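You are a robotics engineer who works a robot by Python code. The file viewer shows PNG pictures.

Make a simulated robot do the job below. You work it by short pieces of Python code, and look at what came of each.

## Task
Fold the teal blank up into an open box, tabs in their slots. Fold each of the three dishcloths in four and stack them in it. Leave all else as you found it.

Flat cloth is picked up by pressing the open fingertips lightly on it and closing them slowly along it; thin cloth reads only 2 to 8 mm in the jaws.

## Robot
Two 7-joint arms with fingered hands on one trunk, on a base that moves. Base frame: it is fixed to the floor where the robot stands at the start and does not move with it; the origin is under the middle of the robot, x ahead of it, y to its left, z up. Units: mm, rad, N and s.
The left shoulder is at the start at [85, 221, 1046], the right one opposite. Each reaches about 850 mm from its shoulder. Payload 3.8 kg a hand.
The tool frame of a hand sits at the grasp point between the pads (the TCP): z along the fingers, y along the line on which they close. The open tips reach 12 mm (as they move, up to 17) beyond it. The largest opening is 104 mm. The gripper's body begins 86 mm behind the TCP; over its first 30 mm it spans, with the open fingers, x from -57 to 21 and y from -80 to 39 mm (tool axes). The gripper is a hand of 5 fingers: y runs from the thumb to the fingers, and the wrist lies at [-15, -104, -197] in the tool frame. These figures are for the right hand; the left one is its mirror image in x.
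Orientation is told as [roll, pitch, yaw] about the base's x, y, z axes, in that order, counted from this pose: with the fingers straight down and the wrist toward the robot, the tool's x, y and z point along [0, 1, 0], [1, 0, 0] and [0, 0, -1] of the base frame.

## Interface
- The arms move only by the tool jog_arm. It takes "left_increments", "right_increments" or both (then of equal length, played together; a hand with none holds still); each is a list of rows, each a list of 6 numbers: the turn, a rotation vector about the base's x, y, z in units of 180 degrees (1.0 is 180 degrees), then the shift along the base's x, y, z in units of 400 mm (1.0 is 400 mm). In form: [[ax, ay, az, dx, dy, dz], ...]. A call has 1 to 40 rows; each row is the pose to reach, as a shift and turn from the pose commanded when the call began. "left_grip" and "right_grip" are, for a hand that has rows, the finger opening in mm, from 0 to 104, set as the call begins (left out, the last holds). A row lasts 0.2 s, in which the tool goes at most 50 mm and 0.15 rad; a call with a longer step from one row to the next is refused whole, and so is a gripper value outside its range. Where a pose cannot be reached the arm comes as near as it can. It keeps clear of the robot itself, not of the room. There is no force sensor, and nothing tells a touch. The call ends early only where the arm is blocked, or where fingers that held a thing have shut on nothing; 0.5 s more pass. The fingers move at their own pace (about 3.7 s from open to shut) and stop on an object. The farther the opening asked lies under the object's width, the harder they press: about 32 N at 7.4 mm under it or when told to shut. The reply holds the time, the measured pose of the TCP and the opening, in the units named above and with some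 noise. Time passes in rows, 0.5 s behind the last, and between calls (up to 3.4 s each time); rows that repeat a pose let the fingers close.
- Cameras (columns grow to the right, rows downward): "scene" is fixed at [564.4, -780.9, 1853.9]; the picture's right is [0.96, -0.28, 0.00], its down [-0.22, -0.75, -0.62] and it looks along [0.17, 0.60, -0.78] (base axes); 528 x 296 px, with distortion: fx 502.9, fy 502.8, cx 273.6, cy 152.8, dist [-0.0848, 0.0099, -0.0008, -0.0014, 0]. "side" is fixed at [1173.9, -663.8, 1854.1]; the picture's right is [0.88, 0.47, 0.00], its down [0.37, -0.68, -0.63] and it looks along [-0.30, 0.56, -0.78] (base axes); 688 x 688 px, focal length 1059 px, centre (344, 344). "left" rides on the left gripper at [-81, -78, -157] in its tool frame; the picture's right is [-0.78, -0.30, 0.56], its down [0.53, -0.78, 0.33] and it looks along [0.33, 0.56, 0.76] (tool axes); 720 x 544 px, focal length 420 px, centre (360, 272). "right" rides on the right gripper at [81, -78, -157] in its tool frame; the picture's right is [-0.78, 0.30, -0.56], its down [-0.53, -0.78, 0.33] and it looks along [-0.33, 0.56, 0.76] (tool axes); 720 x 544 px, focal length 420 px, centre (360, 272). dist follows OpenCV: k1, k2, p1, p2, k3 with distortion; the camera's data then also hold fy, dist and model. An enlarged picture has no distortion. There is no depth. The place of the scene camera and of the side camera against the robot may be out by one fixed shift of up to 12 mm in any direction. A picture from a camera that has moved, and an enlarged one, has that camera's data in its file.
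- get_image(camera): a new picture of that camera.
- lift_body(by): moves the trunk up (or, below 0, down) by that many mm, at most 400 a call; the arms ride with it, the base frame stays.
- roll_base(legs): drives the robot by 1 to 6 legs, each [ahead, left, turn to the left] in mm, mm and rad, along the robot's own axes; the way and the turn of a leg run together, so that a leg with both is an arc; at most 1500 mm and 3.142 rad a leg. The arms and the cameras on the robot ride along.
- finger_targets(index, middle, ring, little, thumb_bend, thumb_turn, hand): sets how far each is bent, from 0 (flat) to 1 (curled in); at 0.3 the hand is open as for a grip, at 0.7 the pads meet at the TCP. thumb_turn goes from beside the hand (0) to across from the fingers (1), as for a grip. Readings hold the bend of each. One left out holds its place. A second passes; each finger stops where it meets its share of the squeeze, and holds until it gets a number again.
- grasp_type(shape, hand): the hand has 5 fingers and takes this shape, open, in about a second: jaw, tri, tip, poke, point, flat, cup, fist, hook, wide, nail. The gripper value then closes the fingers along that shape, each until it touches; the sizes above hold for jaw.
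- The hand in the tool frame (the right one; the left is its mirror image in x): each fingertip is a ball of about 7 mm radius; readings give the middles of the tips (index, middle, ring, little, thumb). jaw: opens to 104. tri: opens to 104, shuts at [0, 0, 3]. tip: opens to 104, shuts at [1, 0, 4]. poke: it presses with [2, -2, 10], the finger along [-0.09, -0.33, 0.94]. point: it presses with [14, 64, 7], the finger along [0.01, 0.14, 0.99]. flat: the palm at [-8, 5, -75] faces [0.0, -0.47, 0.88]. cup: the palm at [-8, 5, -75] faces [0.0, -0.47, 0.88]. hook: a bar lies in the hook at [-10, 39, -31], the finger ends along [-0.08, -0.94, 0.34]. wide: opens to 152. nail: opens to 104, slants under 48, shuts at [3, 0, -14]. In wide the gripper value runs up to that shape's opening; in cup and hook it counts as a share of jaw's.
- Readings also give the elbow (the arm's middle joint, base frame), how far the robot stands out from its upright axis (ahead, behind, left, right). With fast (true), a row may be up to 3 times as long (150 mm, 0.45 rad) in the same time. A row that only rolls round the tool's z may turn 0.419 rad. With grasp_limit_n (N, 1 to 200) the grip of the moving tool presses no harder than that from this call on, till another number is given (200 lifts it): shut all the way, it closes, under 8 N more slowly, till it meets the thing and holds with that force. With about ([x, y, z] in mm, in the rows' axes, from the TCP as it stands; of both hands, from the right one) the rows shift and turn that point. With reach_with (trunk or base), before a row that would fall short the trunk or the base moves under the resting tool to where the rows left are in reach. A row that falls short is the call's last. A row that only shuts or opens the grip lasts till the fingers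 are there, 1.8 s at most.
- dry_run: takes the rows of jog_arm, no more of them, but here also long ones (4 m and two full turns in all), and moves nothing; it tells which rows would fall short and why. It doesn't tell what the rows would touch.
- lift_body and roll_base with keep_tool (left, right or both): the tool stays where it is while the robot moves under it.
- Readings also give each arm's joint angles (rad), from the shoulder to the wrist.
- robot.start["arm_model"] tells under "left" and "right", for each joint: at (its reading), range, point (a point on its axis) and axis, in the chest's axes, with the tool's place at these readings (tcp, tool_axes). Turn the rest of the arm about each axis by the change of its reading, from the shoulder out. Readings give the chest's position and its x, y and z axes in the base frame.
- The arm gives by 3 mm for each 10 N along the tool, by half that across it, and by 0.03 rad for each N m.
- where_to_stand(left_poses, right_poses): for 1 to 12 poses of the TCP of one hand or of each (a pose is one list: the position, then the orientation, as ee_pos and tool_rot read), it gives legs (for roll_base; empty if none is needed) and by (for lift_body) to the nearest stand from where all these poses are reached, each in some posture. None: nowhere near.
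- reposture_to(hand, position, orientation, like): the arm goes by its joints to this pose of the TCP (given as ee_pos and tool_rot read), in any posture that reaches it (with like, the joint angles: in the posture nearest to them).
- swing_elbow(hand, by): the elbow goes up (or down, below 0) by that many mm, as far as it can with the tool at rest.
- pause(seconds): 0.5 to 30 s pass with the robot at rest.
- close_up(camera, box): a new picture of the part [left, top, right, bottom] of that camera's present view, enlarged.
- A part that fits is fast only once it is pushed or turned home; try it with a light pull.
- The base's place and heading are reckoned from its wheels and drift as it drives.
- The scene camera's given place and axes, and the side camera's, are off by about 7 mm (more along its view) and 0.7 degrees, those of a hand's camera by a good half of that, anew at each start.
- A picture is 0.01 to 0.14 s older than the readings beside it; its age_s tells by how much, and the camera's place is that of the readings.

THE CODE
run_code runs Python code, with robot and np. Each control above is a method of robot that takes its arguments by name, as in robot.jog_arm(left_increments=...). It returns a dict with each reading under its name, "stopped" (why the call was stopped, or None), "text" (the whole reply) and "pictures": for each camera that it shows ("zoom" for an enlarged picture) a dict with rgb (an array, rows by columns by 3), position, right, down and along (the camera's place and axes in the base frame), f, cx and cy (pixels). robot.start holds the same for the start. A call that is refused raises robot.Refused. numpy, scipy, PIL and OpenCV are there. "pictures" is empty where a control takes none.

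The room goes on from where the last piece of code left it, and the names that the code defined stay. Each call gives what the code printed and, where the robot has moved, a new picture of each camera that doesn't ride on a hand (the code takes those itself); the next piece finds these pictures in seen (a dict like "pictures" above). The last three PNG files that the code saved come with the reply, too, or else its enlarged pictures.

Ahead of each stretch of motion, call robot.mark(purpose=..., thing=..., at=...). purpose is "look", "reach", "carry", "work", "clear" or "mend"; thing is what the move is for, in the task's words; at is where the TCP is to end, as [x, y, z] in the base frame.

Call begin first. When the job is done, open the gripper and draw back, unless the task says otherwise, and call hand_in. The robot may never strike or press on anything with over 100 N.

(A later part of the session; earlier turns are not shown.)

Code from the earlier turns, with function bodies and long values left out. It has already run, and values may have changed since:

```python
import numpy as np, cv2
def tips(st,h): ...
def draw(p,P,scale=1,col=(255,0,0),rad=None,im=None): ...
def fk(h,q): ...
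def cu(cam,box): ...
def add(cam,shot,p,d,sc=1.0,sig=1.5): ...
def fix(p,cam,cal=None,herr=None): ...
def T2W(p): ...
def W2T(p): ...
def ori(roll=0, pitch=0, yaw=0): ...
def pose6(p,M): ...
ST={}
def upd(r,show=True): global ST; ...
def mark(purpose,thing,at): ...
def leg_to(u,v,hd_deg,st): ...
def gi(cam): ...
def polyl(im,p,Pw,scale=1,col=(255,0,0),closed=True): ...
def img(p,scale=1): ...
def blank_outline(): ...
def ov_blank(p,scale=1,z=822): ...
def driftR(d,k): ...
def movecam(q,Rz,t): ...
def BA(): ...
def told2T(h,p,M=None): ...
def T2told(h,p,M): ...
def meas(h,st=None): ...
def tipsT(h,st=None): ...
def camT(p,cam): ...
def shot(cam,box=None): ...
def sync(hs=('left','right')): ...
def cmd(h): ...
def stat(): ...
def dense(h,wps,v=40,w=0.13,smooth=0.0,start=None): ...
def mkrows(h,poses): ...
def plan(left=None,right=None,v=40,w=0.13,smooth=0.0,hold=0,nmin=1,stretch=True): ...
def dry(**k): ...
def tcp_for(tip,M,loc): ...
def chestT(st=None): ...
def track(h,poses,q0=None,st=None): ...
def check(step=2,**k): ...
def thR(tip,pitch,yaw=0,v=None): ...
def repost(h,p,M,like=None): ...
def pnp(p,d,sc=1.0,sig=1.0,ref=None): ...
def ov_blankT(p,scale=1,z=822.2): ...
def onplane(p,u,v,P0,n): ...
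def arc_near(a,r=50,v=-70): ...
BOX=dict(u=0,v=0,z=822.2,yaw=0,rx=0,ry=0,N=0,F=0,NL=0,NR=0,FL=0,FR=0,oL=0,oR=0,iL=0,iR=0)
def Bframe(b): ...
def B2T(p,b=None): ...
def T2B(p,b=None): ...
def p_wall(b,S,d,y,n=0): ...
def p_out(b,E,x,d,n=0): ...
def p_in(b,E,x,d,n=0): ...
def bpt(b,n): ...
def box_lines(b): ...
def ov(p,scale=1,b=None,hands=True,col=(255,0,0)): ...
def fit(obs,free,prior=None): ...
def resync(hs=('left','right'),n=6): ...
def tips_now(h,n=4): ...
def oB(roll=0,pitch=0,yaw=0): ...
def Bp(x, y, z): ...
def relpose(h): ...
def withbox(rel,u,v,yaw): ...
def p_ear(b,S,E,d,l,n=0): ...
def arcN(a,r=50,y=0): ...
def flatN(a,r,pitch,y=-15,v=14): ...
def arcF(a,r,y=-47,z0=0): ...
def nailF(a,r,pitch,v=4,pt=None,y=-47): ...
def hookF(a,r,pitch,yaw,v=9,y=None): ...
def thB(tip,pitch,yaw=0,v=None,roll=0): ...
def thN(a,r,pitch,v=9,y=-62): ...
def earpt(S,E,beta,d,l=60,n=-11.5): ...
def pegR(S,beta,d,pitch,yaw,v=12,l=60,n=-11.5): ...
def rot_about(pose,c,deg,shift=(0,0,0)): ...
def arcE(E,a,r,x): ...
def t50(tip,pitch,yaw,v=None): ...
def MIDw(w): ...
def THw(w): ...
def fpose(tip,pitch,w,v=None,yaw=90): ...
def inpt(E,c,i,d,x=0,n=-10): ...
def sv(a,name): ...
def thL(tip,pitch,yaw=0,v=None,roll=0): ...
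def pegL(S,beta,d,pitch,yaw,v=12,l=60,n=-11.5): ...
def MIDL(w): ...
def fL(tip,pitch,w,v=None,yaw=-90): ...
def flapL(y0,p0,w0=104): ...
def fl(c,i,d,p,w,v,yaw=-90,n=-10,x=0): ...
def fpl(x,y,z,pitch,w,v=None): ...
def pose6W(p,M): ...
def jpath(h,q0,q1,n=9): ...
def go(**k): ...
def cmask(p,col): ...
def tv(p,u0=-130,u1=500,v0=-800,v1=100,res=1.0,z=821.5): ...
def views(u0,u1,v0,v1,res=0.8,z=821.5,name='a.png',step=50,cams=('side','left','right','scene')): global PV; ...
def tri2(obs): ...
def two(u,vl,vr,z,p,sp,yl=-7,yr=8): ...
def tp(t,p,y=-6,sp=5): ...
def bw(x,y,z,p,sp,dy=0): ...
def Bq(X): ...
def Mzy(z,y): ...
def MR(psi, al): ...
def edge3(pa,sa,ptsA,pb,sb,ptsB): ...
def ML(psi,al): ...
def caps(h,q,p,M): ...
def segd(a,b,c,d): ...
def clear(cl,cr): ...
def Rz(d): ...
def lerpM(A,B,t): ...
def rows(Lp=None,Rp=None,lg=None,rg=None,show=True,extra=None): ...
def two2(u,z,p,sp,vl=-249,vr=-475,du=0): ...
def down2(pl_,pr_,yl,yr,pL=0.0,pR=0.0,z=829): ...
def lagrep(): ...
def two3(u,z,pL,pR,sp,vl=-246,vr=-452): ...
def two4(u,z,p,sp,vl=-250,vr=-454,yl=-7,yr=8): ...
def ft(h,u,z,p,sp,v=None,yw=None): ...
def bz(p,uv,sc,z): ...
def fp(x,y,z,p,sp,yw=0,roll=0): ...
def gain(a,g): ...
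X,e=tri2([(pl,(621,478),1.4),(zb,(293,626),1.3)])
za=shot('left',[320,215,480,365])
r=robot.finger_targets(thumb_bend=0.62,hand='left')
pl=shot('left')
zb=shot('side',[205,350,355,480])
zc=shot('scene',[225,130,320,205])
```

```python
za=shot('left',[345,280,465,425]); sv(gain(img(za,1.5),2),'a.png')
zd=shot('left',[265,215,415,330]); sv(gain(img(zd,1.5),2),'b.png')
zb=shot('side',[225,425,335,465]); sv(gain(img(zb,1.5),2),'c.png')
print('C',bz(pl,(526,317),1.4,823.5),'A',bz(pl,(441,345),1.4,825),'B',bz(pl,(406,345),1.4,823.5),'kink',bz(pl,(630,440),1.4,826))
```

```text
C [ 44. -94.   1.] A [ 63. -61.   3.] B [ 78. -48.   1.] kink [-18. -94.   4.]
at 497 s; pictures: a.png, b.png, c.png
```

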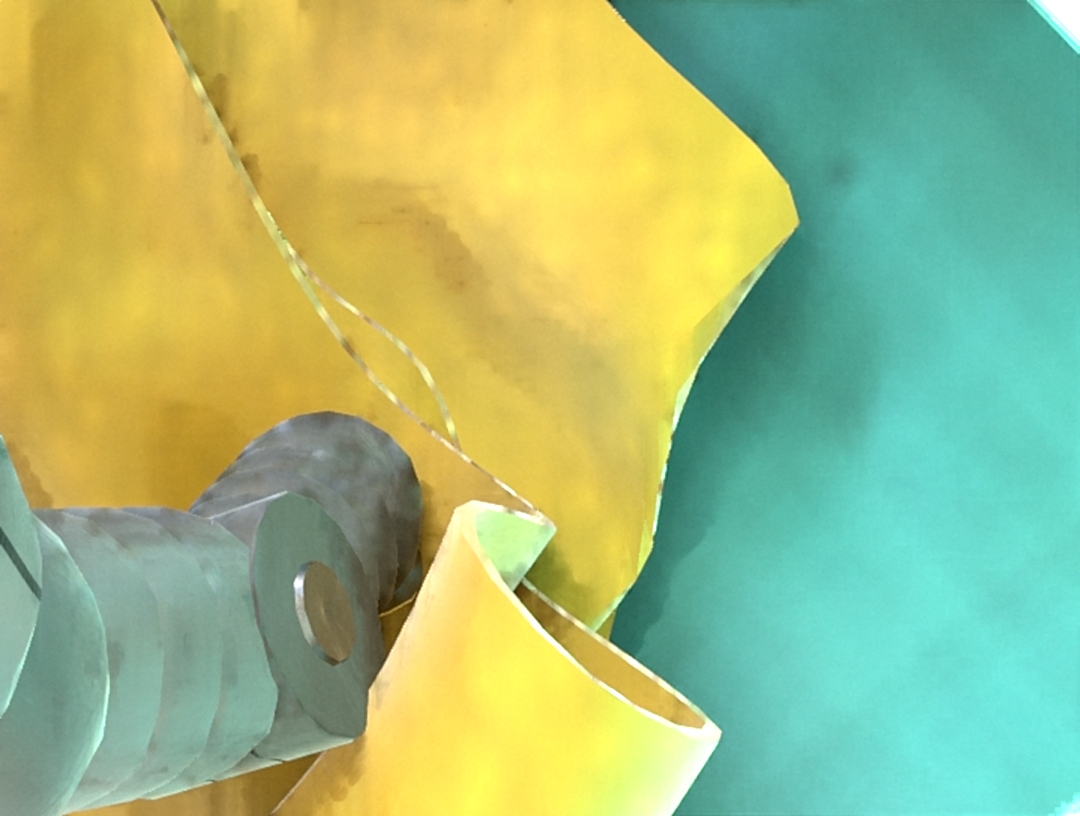

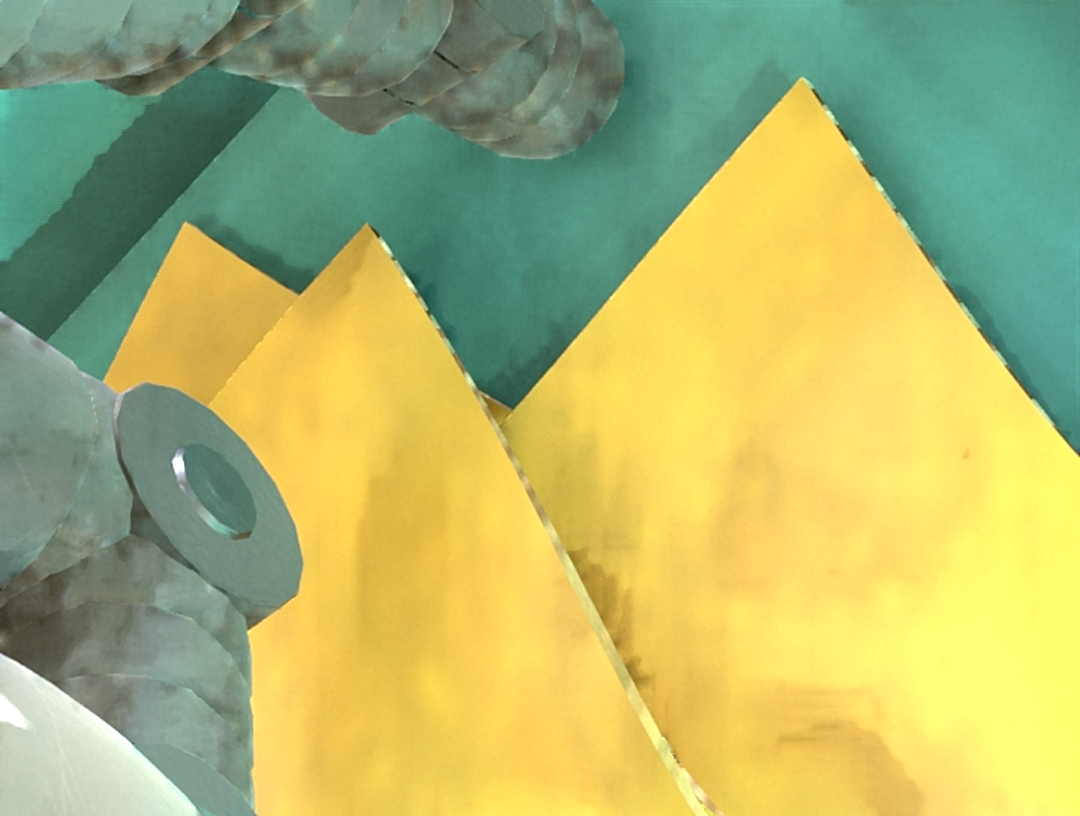

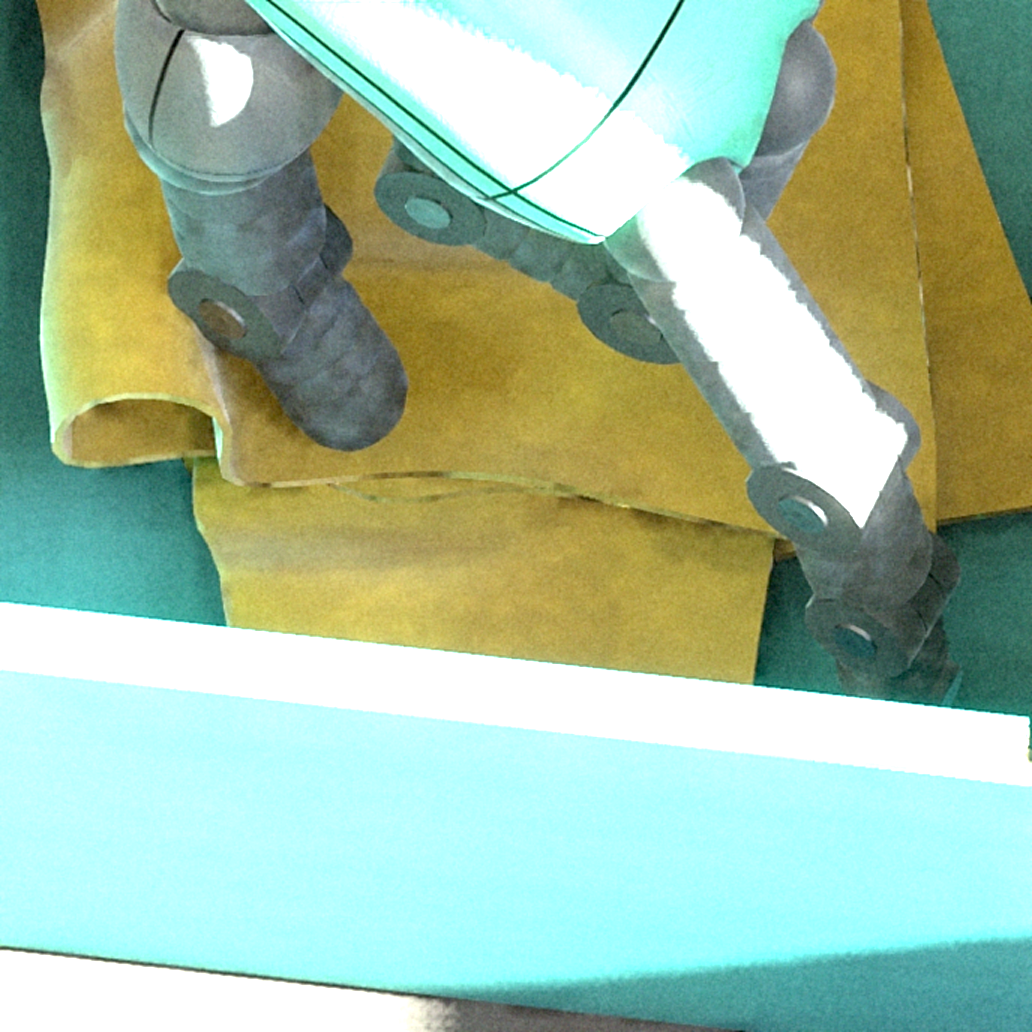

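```python
IDX=np.array(ST['left_fingertips'][0]); print(IDX)
path=[fp(57,-79,838,8,6,-12),fp(52,-81,854,11,9,-6),fp(39,-87,852,12,9,8),fp(37,-87,835,12,7,9),fp(37,-87,827.3,12,3,9),fp(37.5,-87,827.3,12,1,9),fp(49,-81,827.3,11,4,13),fp(60,-72,827.3,10,4,17)]
mark('mend','yellow dishcloth',path[-1][0])
r=go(left=path,smooth=0.2,show=False)
lagrep(); print(T2B(tipsT('left')[0]).round(1),T2B(tipsT('left')[4]).round(1))
pl=shot('left'); zb=shot('side',[205,350,355,480]); zc=shot('scene',[225,130,320,205])
sv(gain(img(pl,1.4),1.5),'a.png'); sv(gain(img(zb,1.3),1.7),'b.png'); sv(gain(img(zc,1.5),1.5),'c.png')
```

```text
[-12.5  62.5   0.5]
left lag z 1.5 tool rot [-0.2  0.1  0.3] tips z [829.3 898.4 839.8]
right lag z 0.4 tool rot [0.1 0.4 0. ] tips z [901.5 900.7 902.1]
[ 61.6 -74.5   7.1] [-19.6 -84.8  17.6]
at 502 s; pictures: scene, side, a.png, b.png, c.png
```

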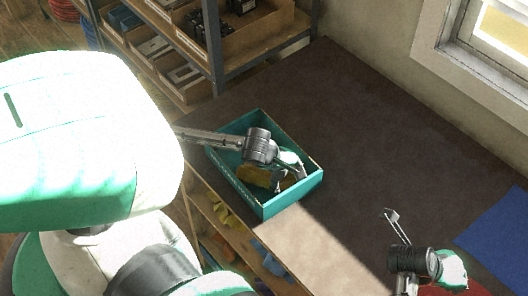

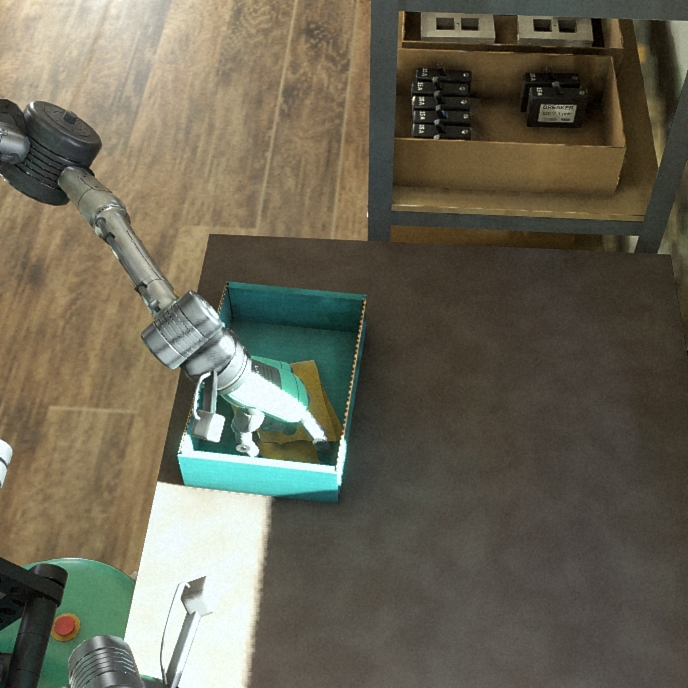

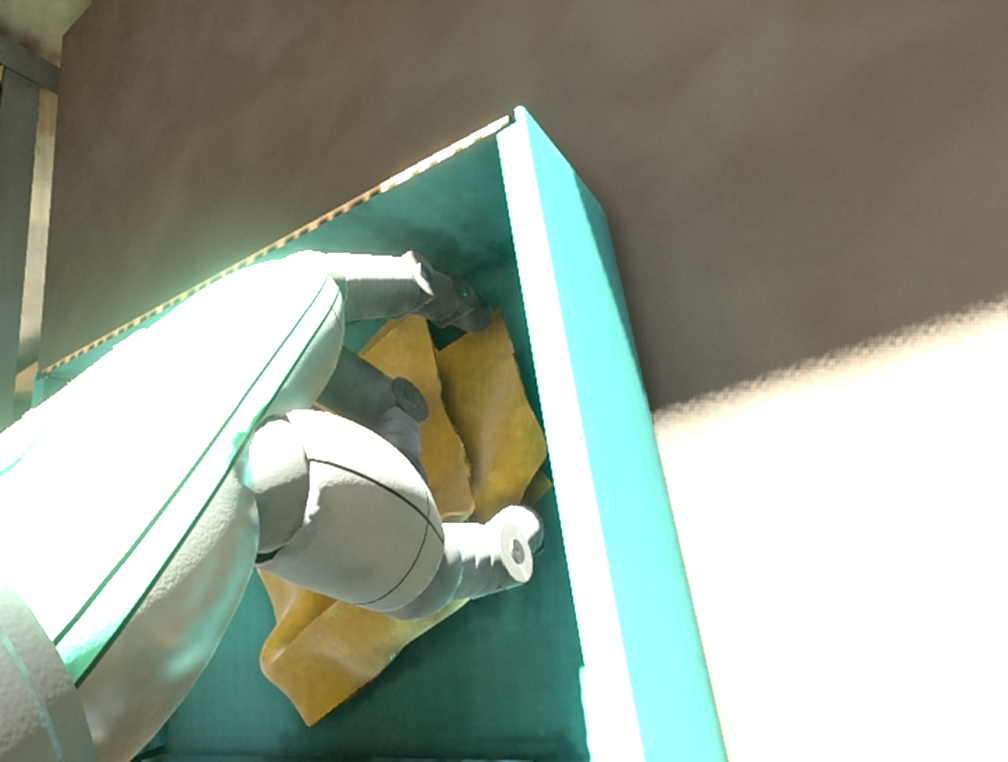

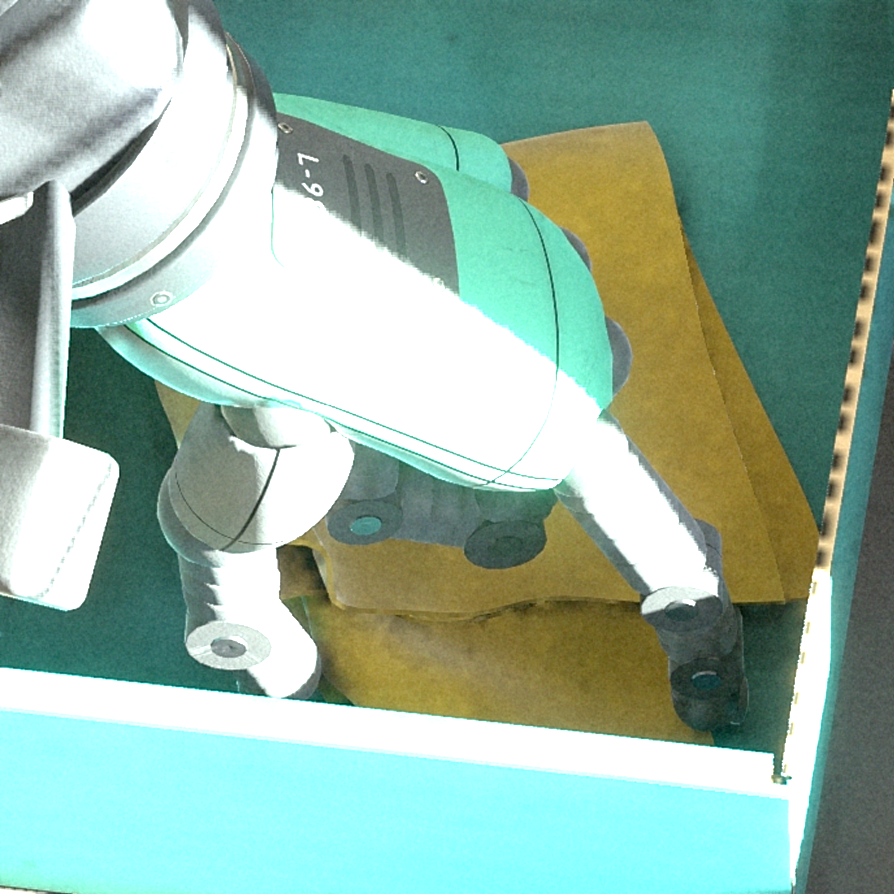

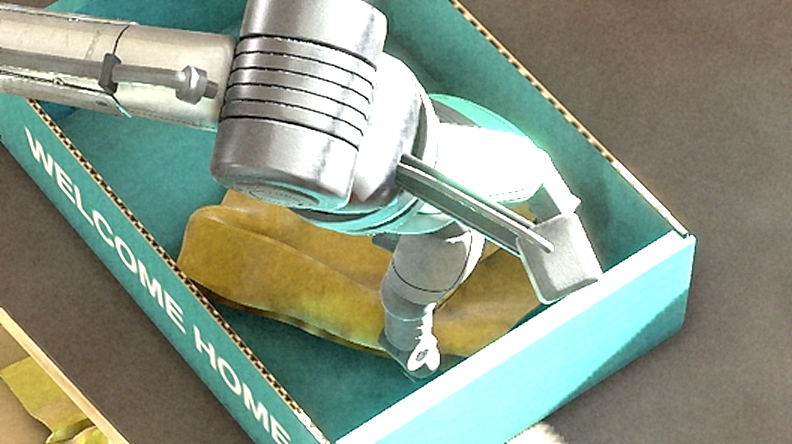

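```python
path=[fp(60,-72,836,10,5,17),fp(57,-70,865,10,12,12),fp(50,-65,900,6,15,-5)]
mark('clear','yellow dishcloth',path[-1][0])
r=go(left=path,smooth=0.4,show=False)
pl=shot('left'); zb=shot('side',[205,350,355,480]); zc=shot('scene',[225,130,320,205])
sv(gain(img(pl,1.4),1.5),'a.png'); sv(gain(img(zb,1.3),1.7),'b.png'); sv(gain(img(zc,1.5),1.5),'c.png')
```

```text
at 503 s; pictures: scene, side, a.png, b.png, c.png
```

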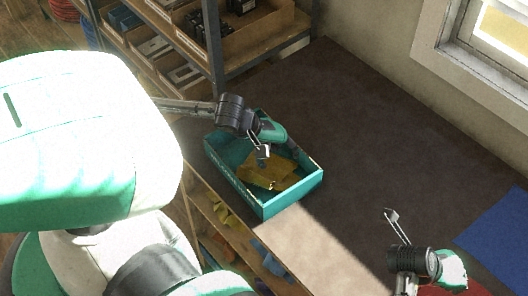

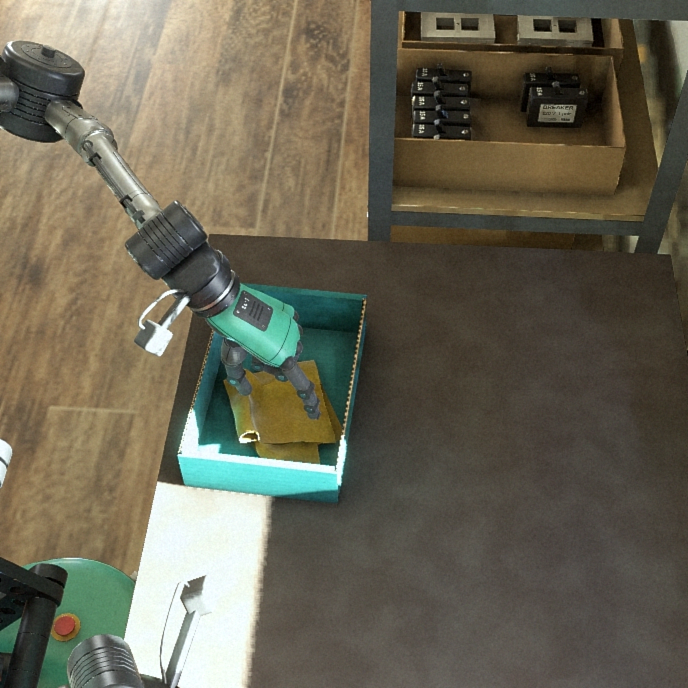

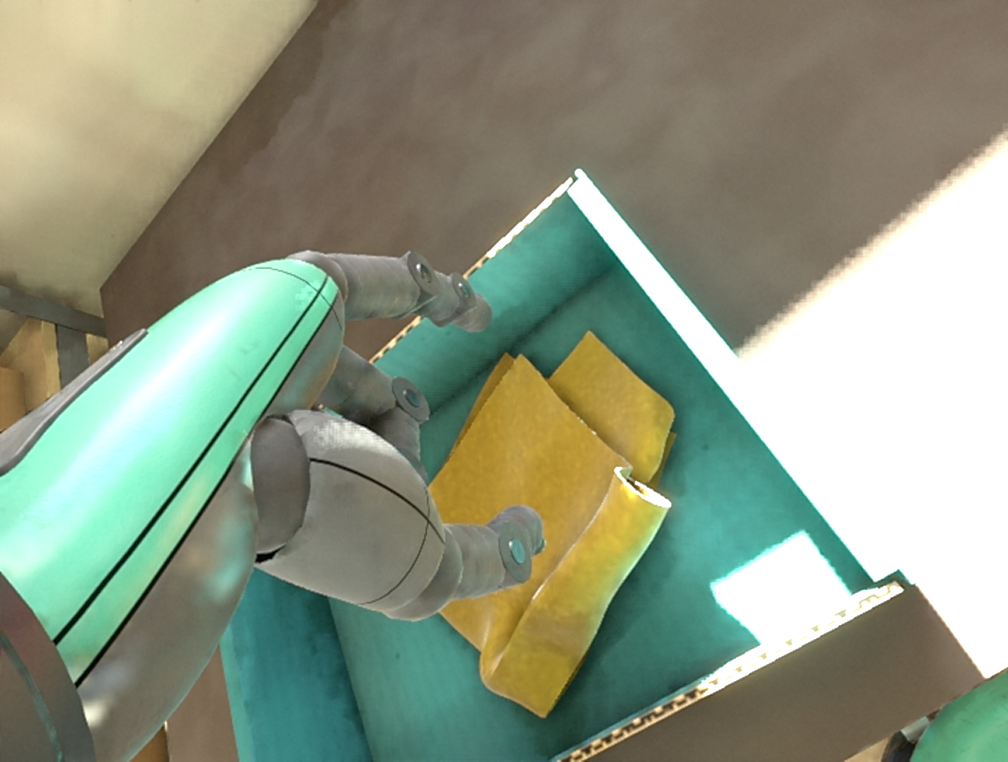

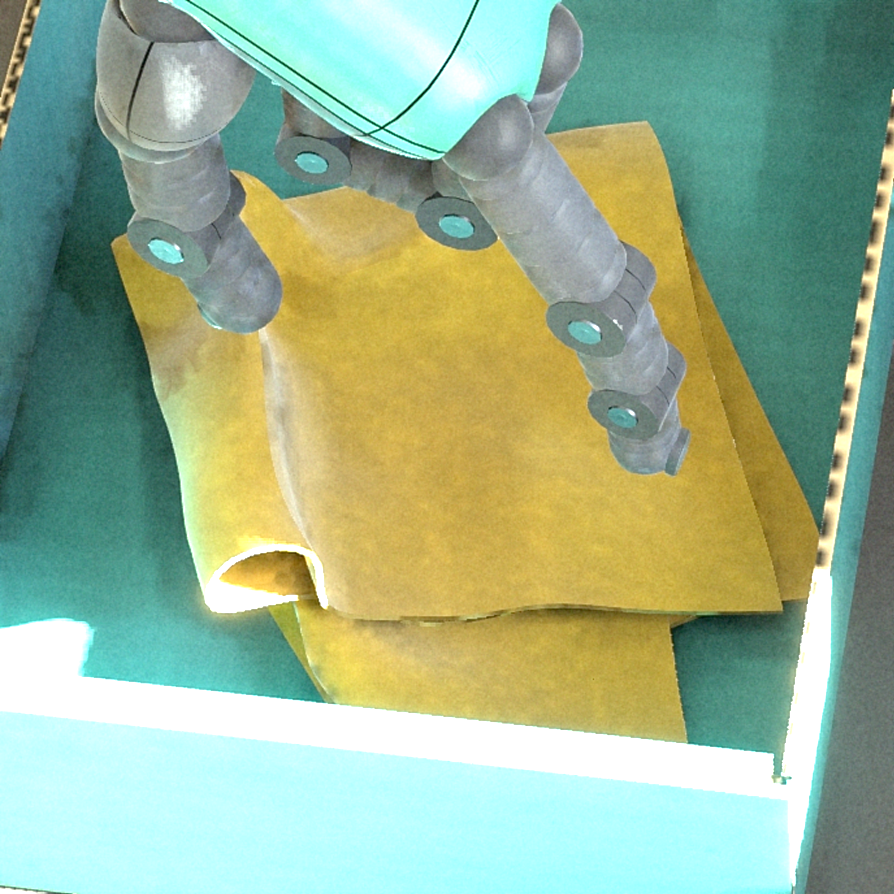

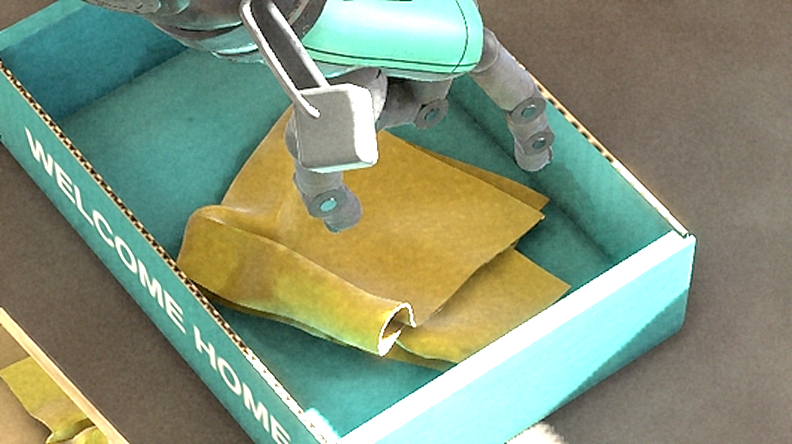

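```python
for n,a,b in [('A',(521,353),(545,215)),('B',(506,352),(550,198)),('C',(589,330),(571,286)),('fold end',(671,505),(384,354)),('roll left',(546,716),(177,263))]:
    X,e=tri2([(pl,a,1.4),(zc,b,1.5)]); print(n,T2B(X).round(),e,bz(pl,a,1.4,824))
print('far-left',bz(zb,(647,121),1.3,832),'inner far edge',bz(zb,(670,625),1.3,824),bz(zb,(687,740),1.3,824))
```

```text
A [ 70. -53.  10.] [0.7, 0.7] [ 74. -51.   2.]
B [ 79. -45.   6.] [0.9, 0.9] [ 81. -44.   2.]
C [ 57. -87.   8.] [0.4, 0.4] [ 60. -86.   2.]
fold end [-35. -79.  30.] [0.7, 0.7] [-30. -73.   2.]
roll left [-75.   9.  26.] [2.0, 2.0] [-73.  21.   2.]
far-left [29. 63. 10.] inner far edge [ 51. -54.   2.] [ 58. -80.   2.]
at 503 s; pictures: none, as the robot has not moved
```

```python
TH=np.array([0.,-34,3.6])
def tp(x,y,z,p,sp,yw=-90,roll=25,loc_=None):
    M=ori(roll,p,BOX['yaw']+yw); q=B2T(np.array([x,y,0.])); return (np.array([q[0],q[1],z])-M@(TH if loc_ is None else loc_),M,sp)
path=[tp(25,-20,915,3,20,-45,12),tp(50,-14,885,3,14,-86,25),tp(53,-14,850,3,10,-89,25),tp(53,-14,842,3,5,-89,25)]
check(step=3,left=path,smooth=0.6)
p,M,_=path[-1]
for n,l in [('idx',(0,33,4)),('little pip',(52,10,-45)),('ring pip',(34,20,-38)),('side',(57,0,-86)),('idx pip',(0,55,-45)),('cam',(-81,-78,-157)),('thumb base',(-21,-80,-86))]: print(n,T2B(p+M@np.array(l)-[0,0,9]).round())
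```

```text
left
  0 [  4. -89. 909.] [0.68, 0.89, -0.93, 2.07, 0.64, -1.28, 0.71] err 0.0 elb [-287.  196. 1091.] d 367
  3 [ 34. -90. 914.] [0.77, 0.88, -0.97, 1.97, 0.78, -1.12, 0.27] err 0.0 elb [-274.  195. 1102.] d 393
  6 [ 54. -91. 911.] [0.82, 0.89, -1.01, 1.89, 0.96, -0.97, -0.2] err 0.0 elb [-268.  197. 1110.] d 413
  9 [ 55. -93. 896.] [0.82, 0.92, -1.05, 1.83, 1.18, -0.84, -0.73] err 0.0 elb [-274.  202. 1113.] d 426
  12 [ 56. -94. 875.] [0.8, 0.91, -1.06, 1.75, 1.36, -0.81, -1.14] err 0.0 elb [-274.  199. 1107.] d 444
  15 [ 56. -94. 848.] [0.78, 0.87, -1.07, 1.68, 1.39, -0.79, -1.24] err 0.0 elb [-273.  192. 1098.] d 459
  16 [ 56. -94. 843.] [0.77, 0.87, -1.08, 1.67, 1.39, -0.78, -1.25] err 0.0 elb [-273.  191. 1096.] d 462
idx [ 54. -81.   7.]
little pip [ 80. -61.  74.]
ring pip [ 67. -70.  60.]
side [ 67. -53. 114.]
idx pip [  34. -106.   50.]
cam [-89.  22. 124.]
thumb base [-5. 27. 85.]
at 503 s; pictures: none, as the robot has not moved
```

```python
mark('mend','yellow dishcloth',path[-1][0])
r=robot.grasp_type(shape='tip',hand='left'); upd(r,False)
r=go(left=path,lg=53,smooth=0.6,show=False)
lagrep(); print(np.round(ST['left_fingertips'],1)[[0,4]],T2B(tipsT('left')[0]).round(1),T2B(tipsT('left')[4]).round(1),ST['left_bend'])
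pl=shot('left'); zb=shot('side',[205,350,355,480]); zc=shot('scene',[225,130,320,205])
sv(gain(img(pl,1.4),1.5),'a.png'); sv(gain(img(zb,1.3),1.7),'b.png'); sv(gain(img(zc,1.5),1.5),'c.png')
```

```text
left lag z 0.4 tool rot [-0. -0.  0.] tips z [839.3 890.2 843.5]
right lag z 0.5 tool rot [0.1 0.4 0. ] tips z [901.6 900.8 902.2]
[[  0.9  33.9   3.6]
 [  0.  -33.9   2.4]] [ 55.3 -81.4  17.1] [ 52.8 -13.8  21.3] [0.49, 0.93, 0.95, 0.96, 0.5, 1.0]
at 508 s; pictures: scene, side, a.png, b.png, c.png
```

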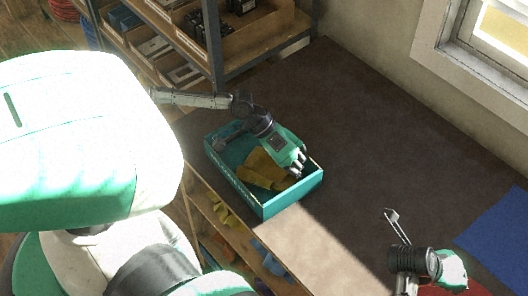

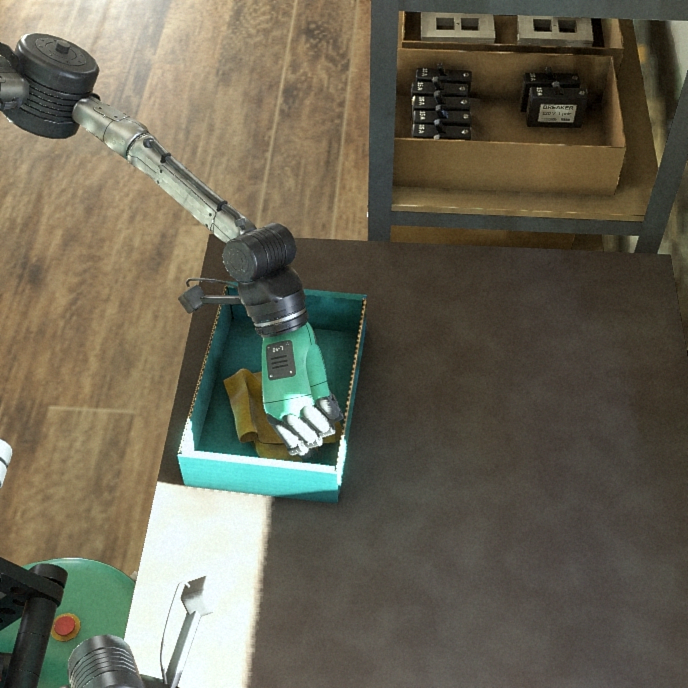

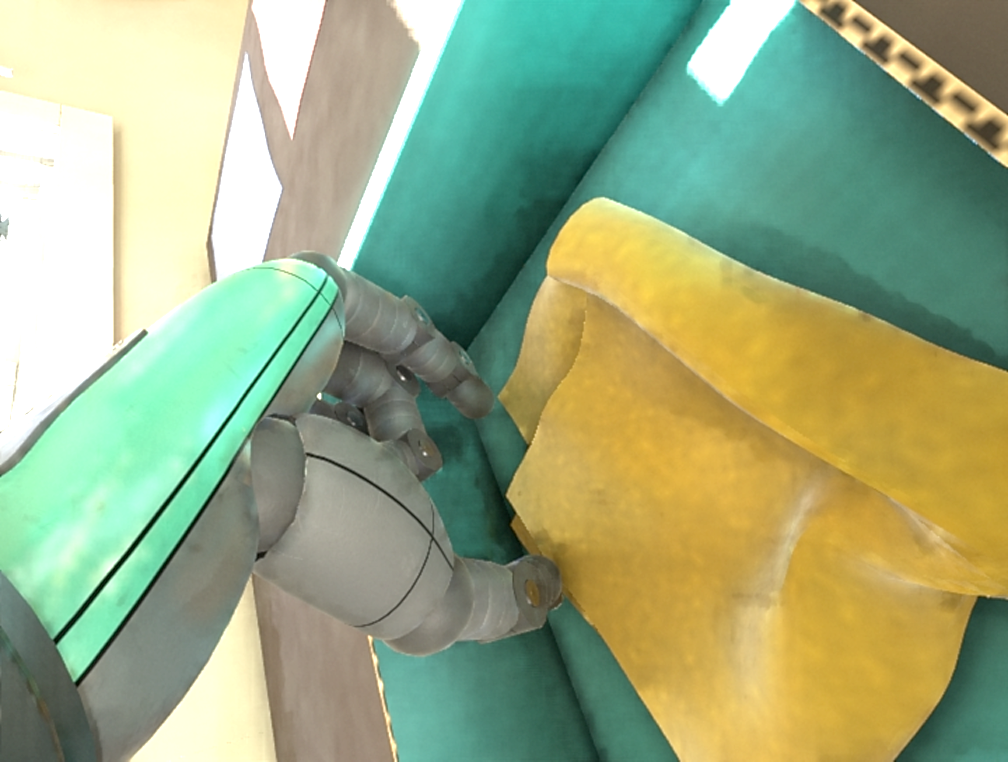

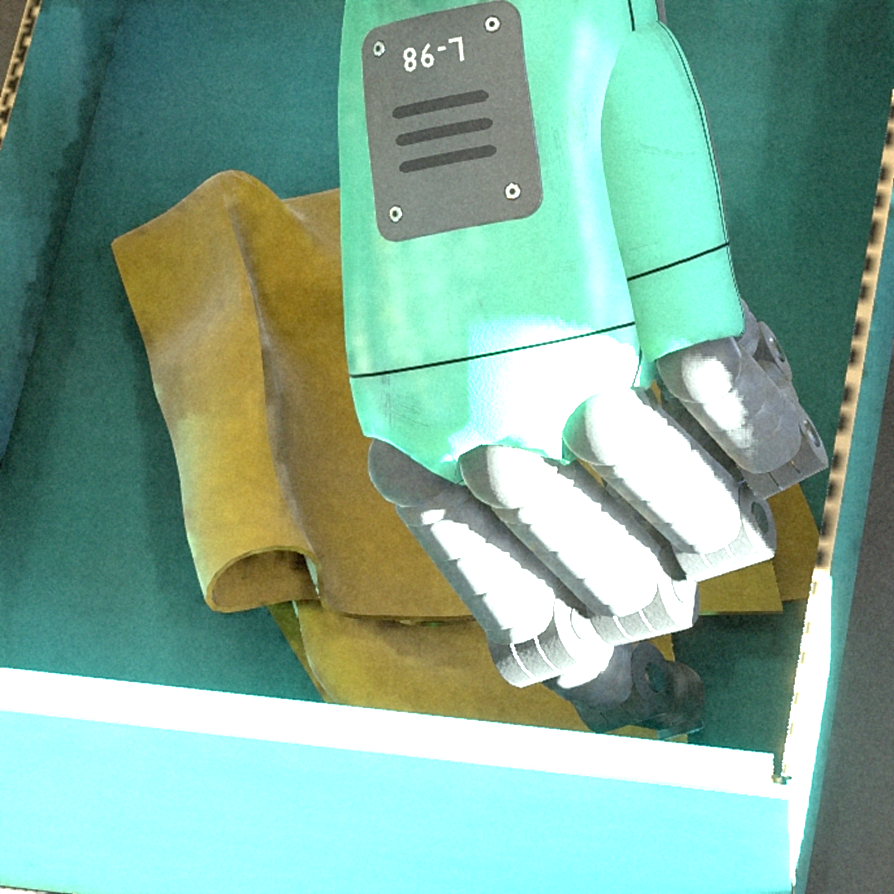

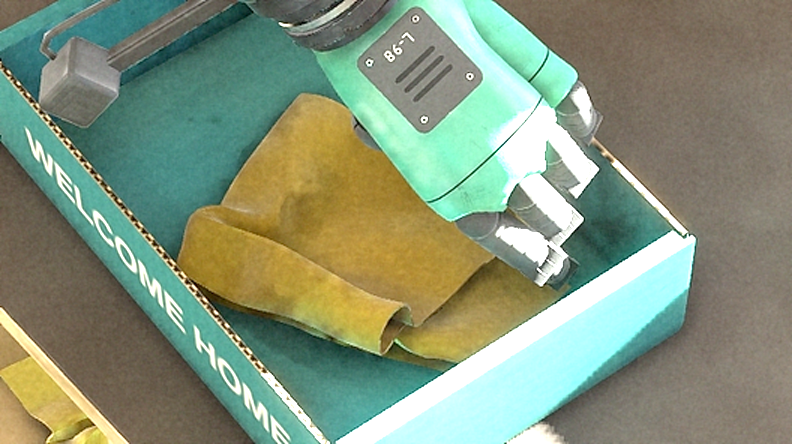

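```python
print('C',bz(pl,(498,398),1.4,824),'A',bz(pl,(507,495),1.4,826),'B',bz(pl,(511,525),1.4,824))
r=go(left=[tp(51,-13,835,3,5,-90,25),tp(51,-13,829.5,3,3,-90,25)],smooth=0.2,show=False)
lagrep(); print(T2B(tipsT('left')[0]).round(1),T2B(tipsT('left')[4]).round(1))
r=robot.finger_targets(index=0.6,hand='left'); upd(r,False)
lagrep(); print(T2B(tipsT('left')[0]).round(1),T2B(tipsT('left')[4]).round(1))
pl=shot('left'); zb=shot('side',[205,350,355,480]); zc=shot('scene',[225,130,320,205])
sv(gain(img(pl,1.4),1.5),'a.png'); sv(gain(img(zb,1.3),1.7),'b.png'); sv(gain(img(zc,1.5),1.5),'c.png')
```

```text
C [ 59. -84.   2.] A [ 72. -50.   4.] B [ 79. -41.   2.]
left lag z 4.5 tool rot [-0.2  0.2  0.1] tips z [831.  881.7 835. ]
right lag z 0.9 tool rot [-0.   0.4  0. ] tips z [902.  901.2 902.5]
[ 51.6 -81.3   8.8] [ 50.5 -13.6  12.8]
left lag z 6.2 tool rot [-0.6  0.3 -0.1] tips z [830.1 883.4 836.5]
right lag z 0.7 tool rot [0.1 0.4 0. ] tips z [901.8 901.  902.4]
[ 47.  -68.3   7.9] [ 51.1 -14.9  14.3]
at 510 s; pictures: scene, side, a.png, b.png, c.png
```

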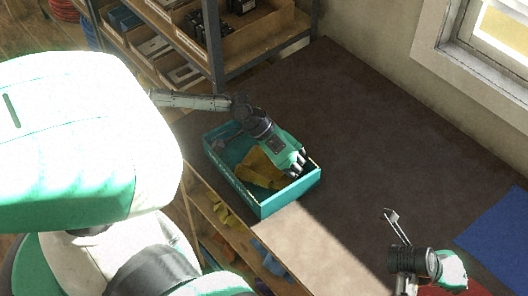

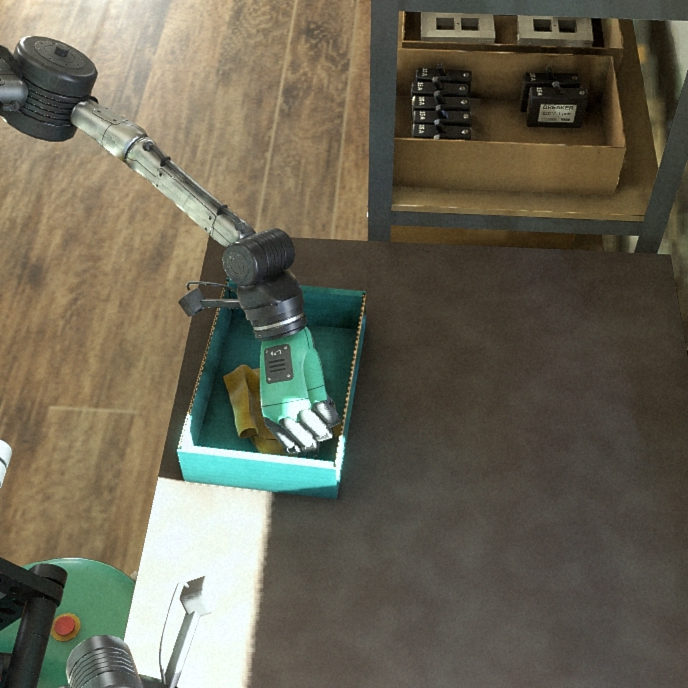

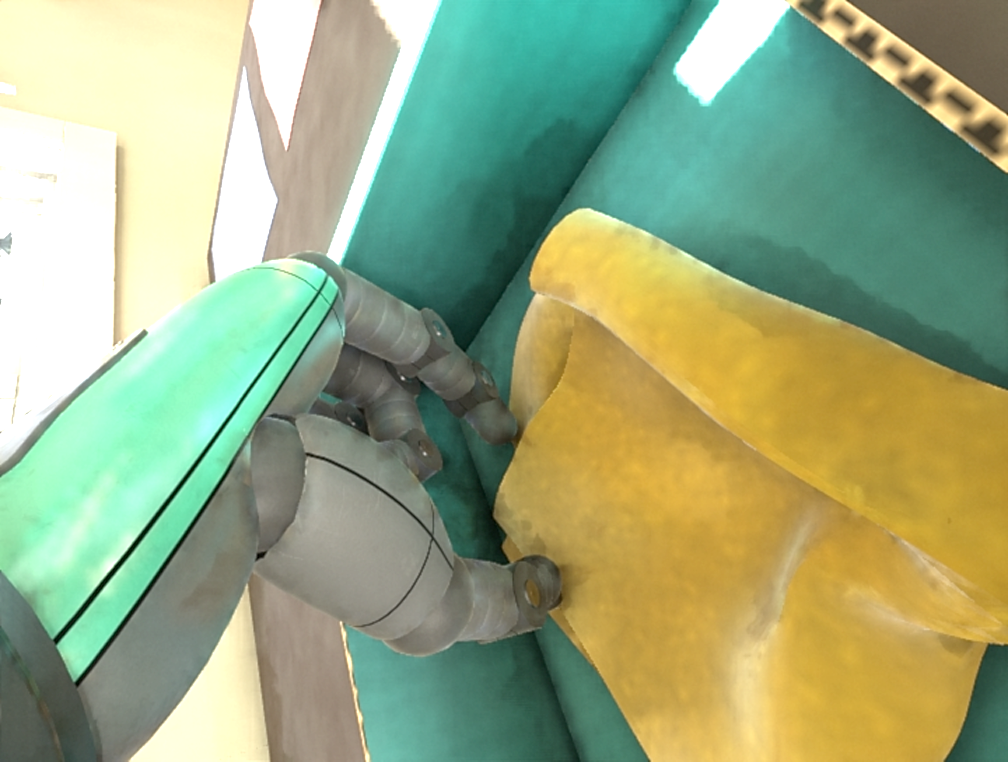

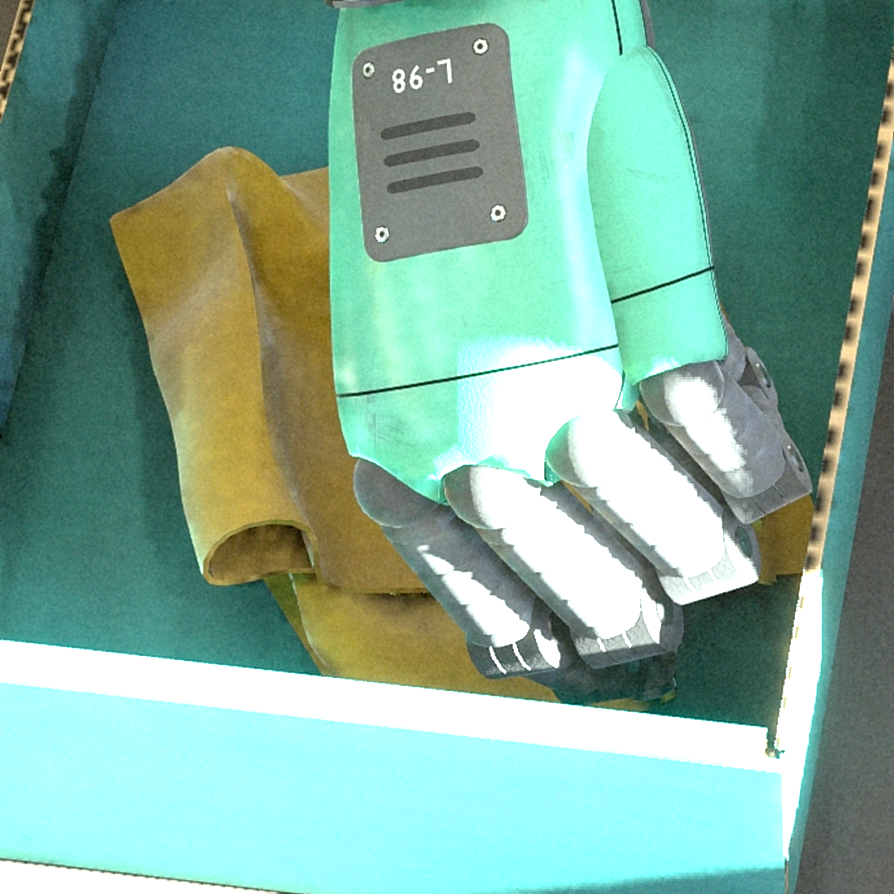

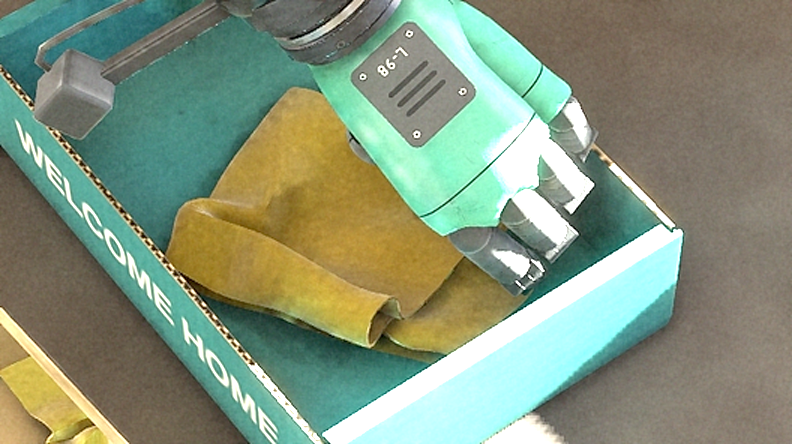

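```python
r=go(left=[tp(51,-14,830.3,1.0,2,-90,25)],show=False)
lagrep(); print(T2B(tipsT('left')[0]).round(1),T2B(tipsT('left')[4]).round(1))
r=robot.finger_targets(thumb_bend=0.62,hand='left'); upd(r,False)
lagrep(); print(T2B(tipsT('left')[0]).round(1),T2B(tipsT('left')[4]).round(1))
pl=shot('left'); zb=shot('side',[205,350,355,480]); zc=shot('scene',[225,130,320,205])
sv(gain(img(pl,1.4),1.5),'a.png'); sv(gain(img(zb,1.3),1.7),'b.png'); sv(gain(img(zc,1.5),1.5),'c.png')
```

```text
left lag z 3.9 tool rot [-0.4  0.2 -0.1] tips z [830.5 883.  835.1]
right lag z 0.6 tool rot [0.1 0.4 0. ] tips z [901.7 900.9 902.3]
[ 47.4 -68.1   8.3] [ 51.4 -14.6  12.9]
left lag z 3.7 tool rot [-0.3  0.2 -0.1] tips z [830.2 882.8 834.2]
right lag z 0.7 tool rot [0.1 0.4 0. ] tips z [901.8 901.  902.4]
[ 47.3 -68.1   8. ] [ 50.4 -28.8  12. ]
at 512 s; pictures: scene, side, a.png, b.png, c.png
```

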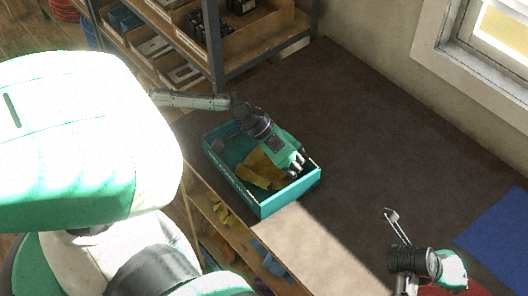

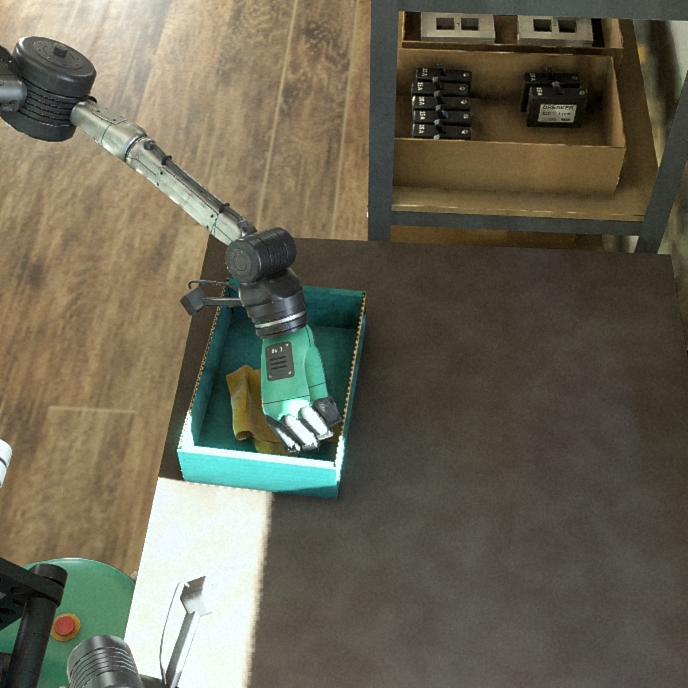

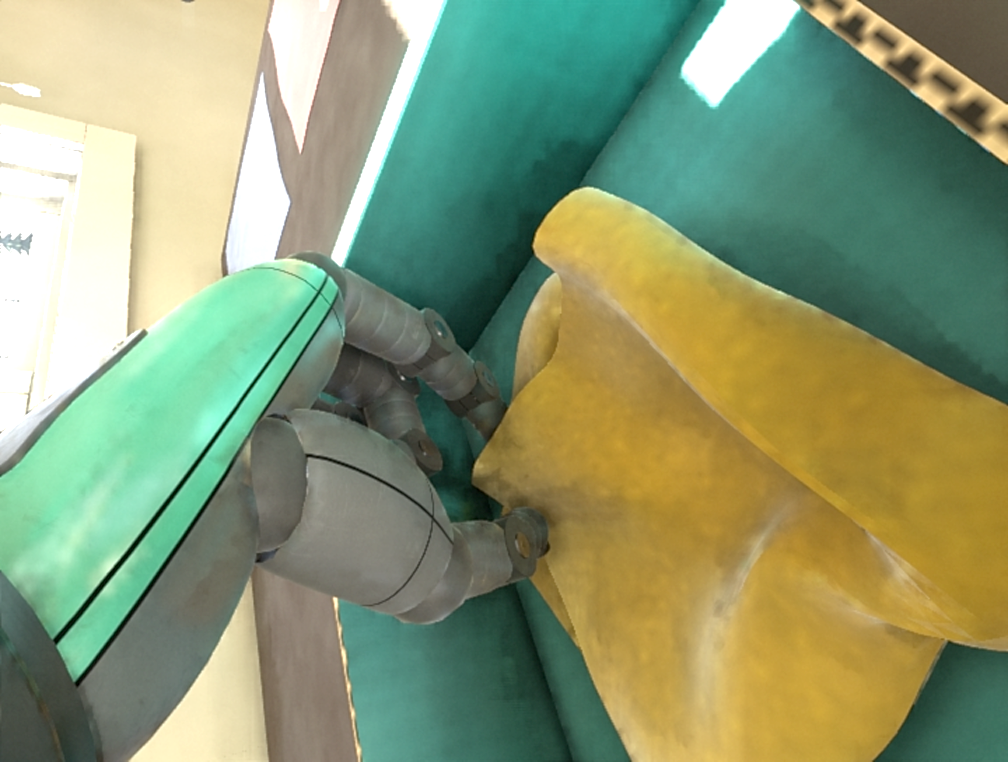

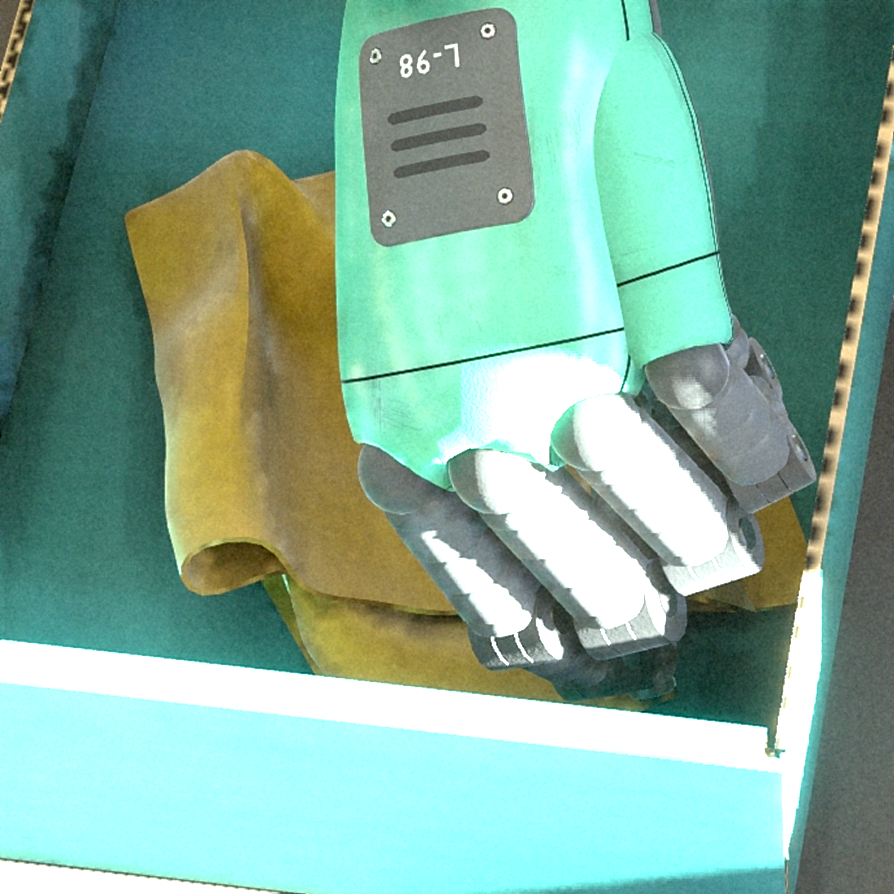

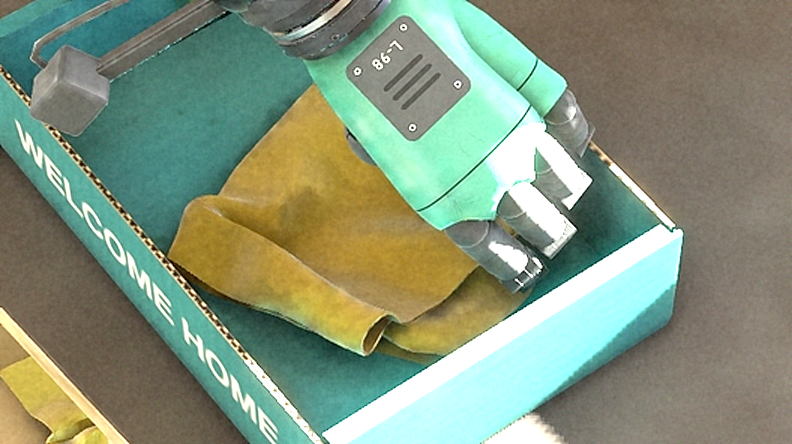

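```python
path=[tp(51,-14,841,1,4,-90,25),tp(50,-14,875,1,12,-90,22),tp(40,-20,935,0,18,-70,8)]
mark('clear','yellow dishcloth',path[-1][0])
r=go(left=path,smooth=0.4,show=False)
pl=shot('left'); zb=shot('side',[205,350,355,480]); zc=shot('scene',[225,130,320,205])
sv(gain(img(pl,1.4),1.5),'a.png'); sv(gain(img(zb,1.3),1.7),'b.png'); sv(gain(img(zc,1.5),1.5),'c.png')
```

```text
at 514 s; pictures: scene, side, a.png, b.png, c.png
```

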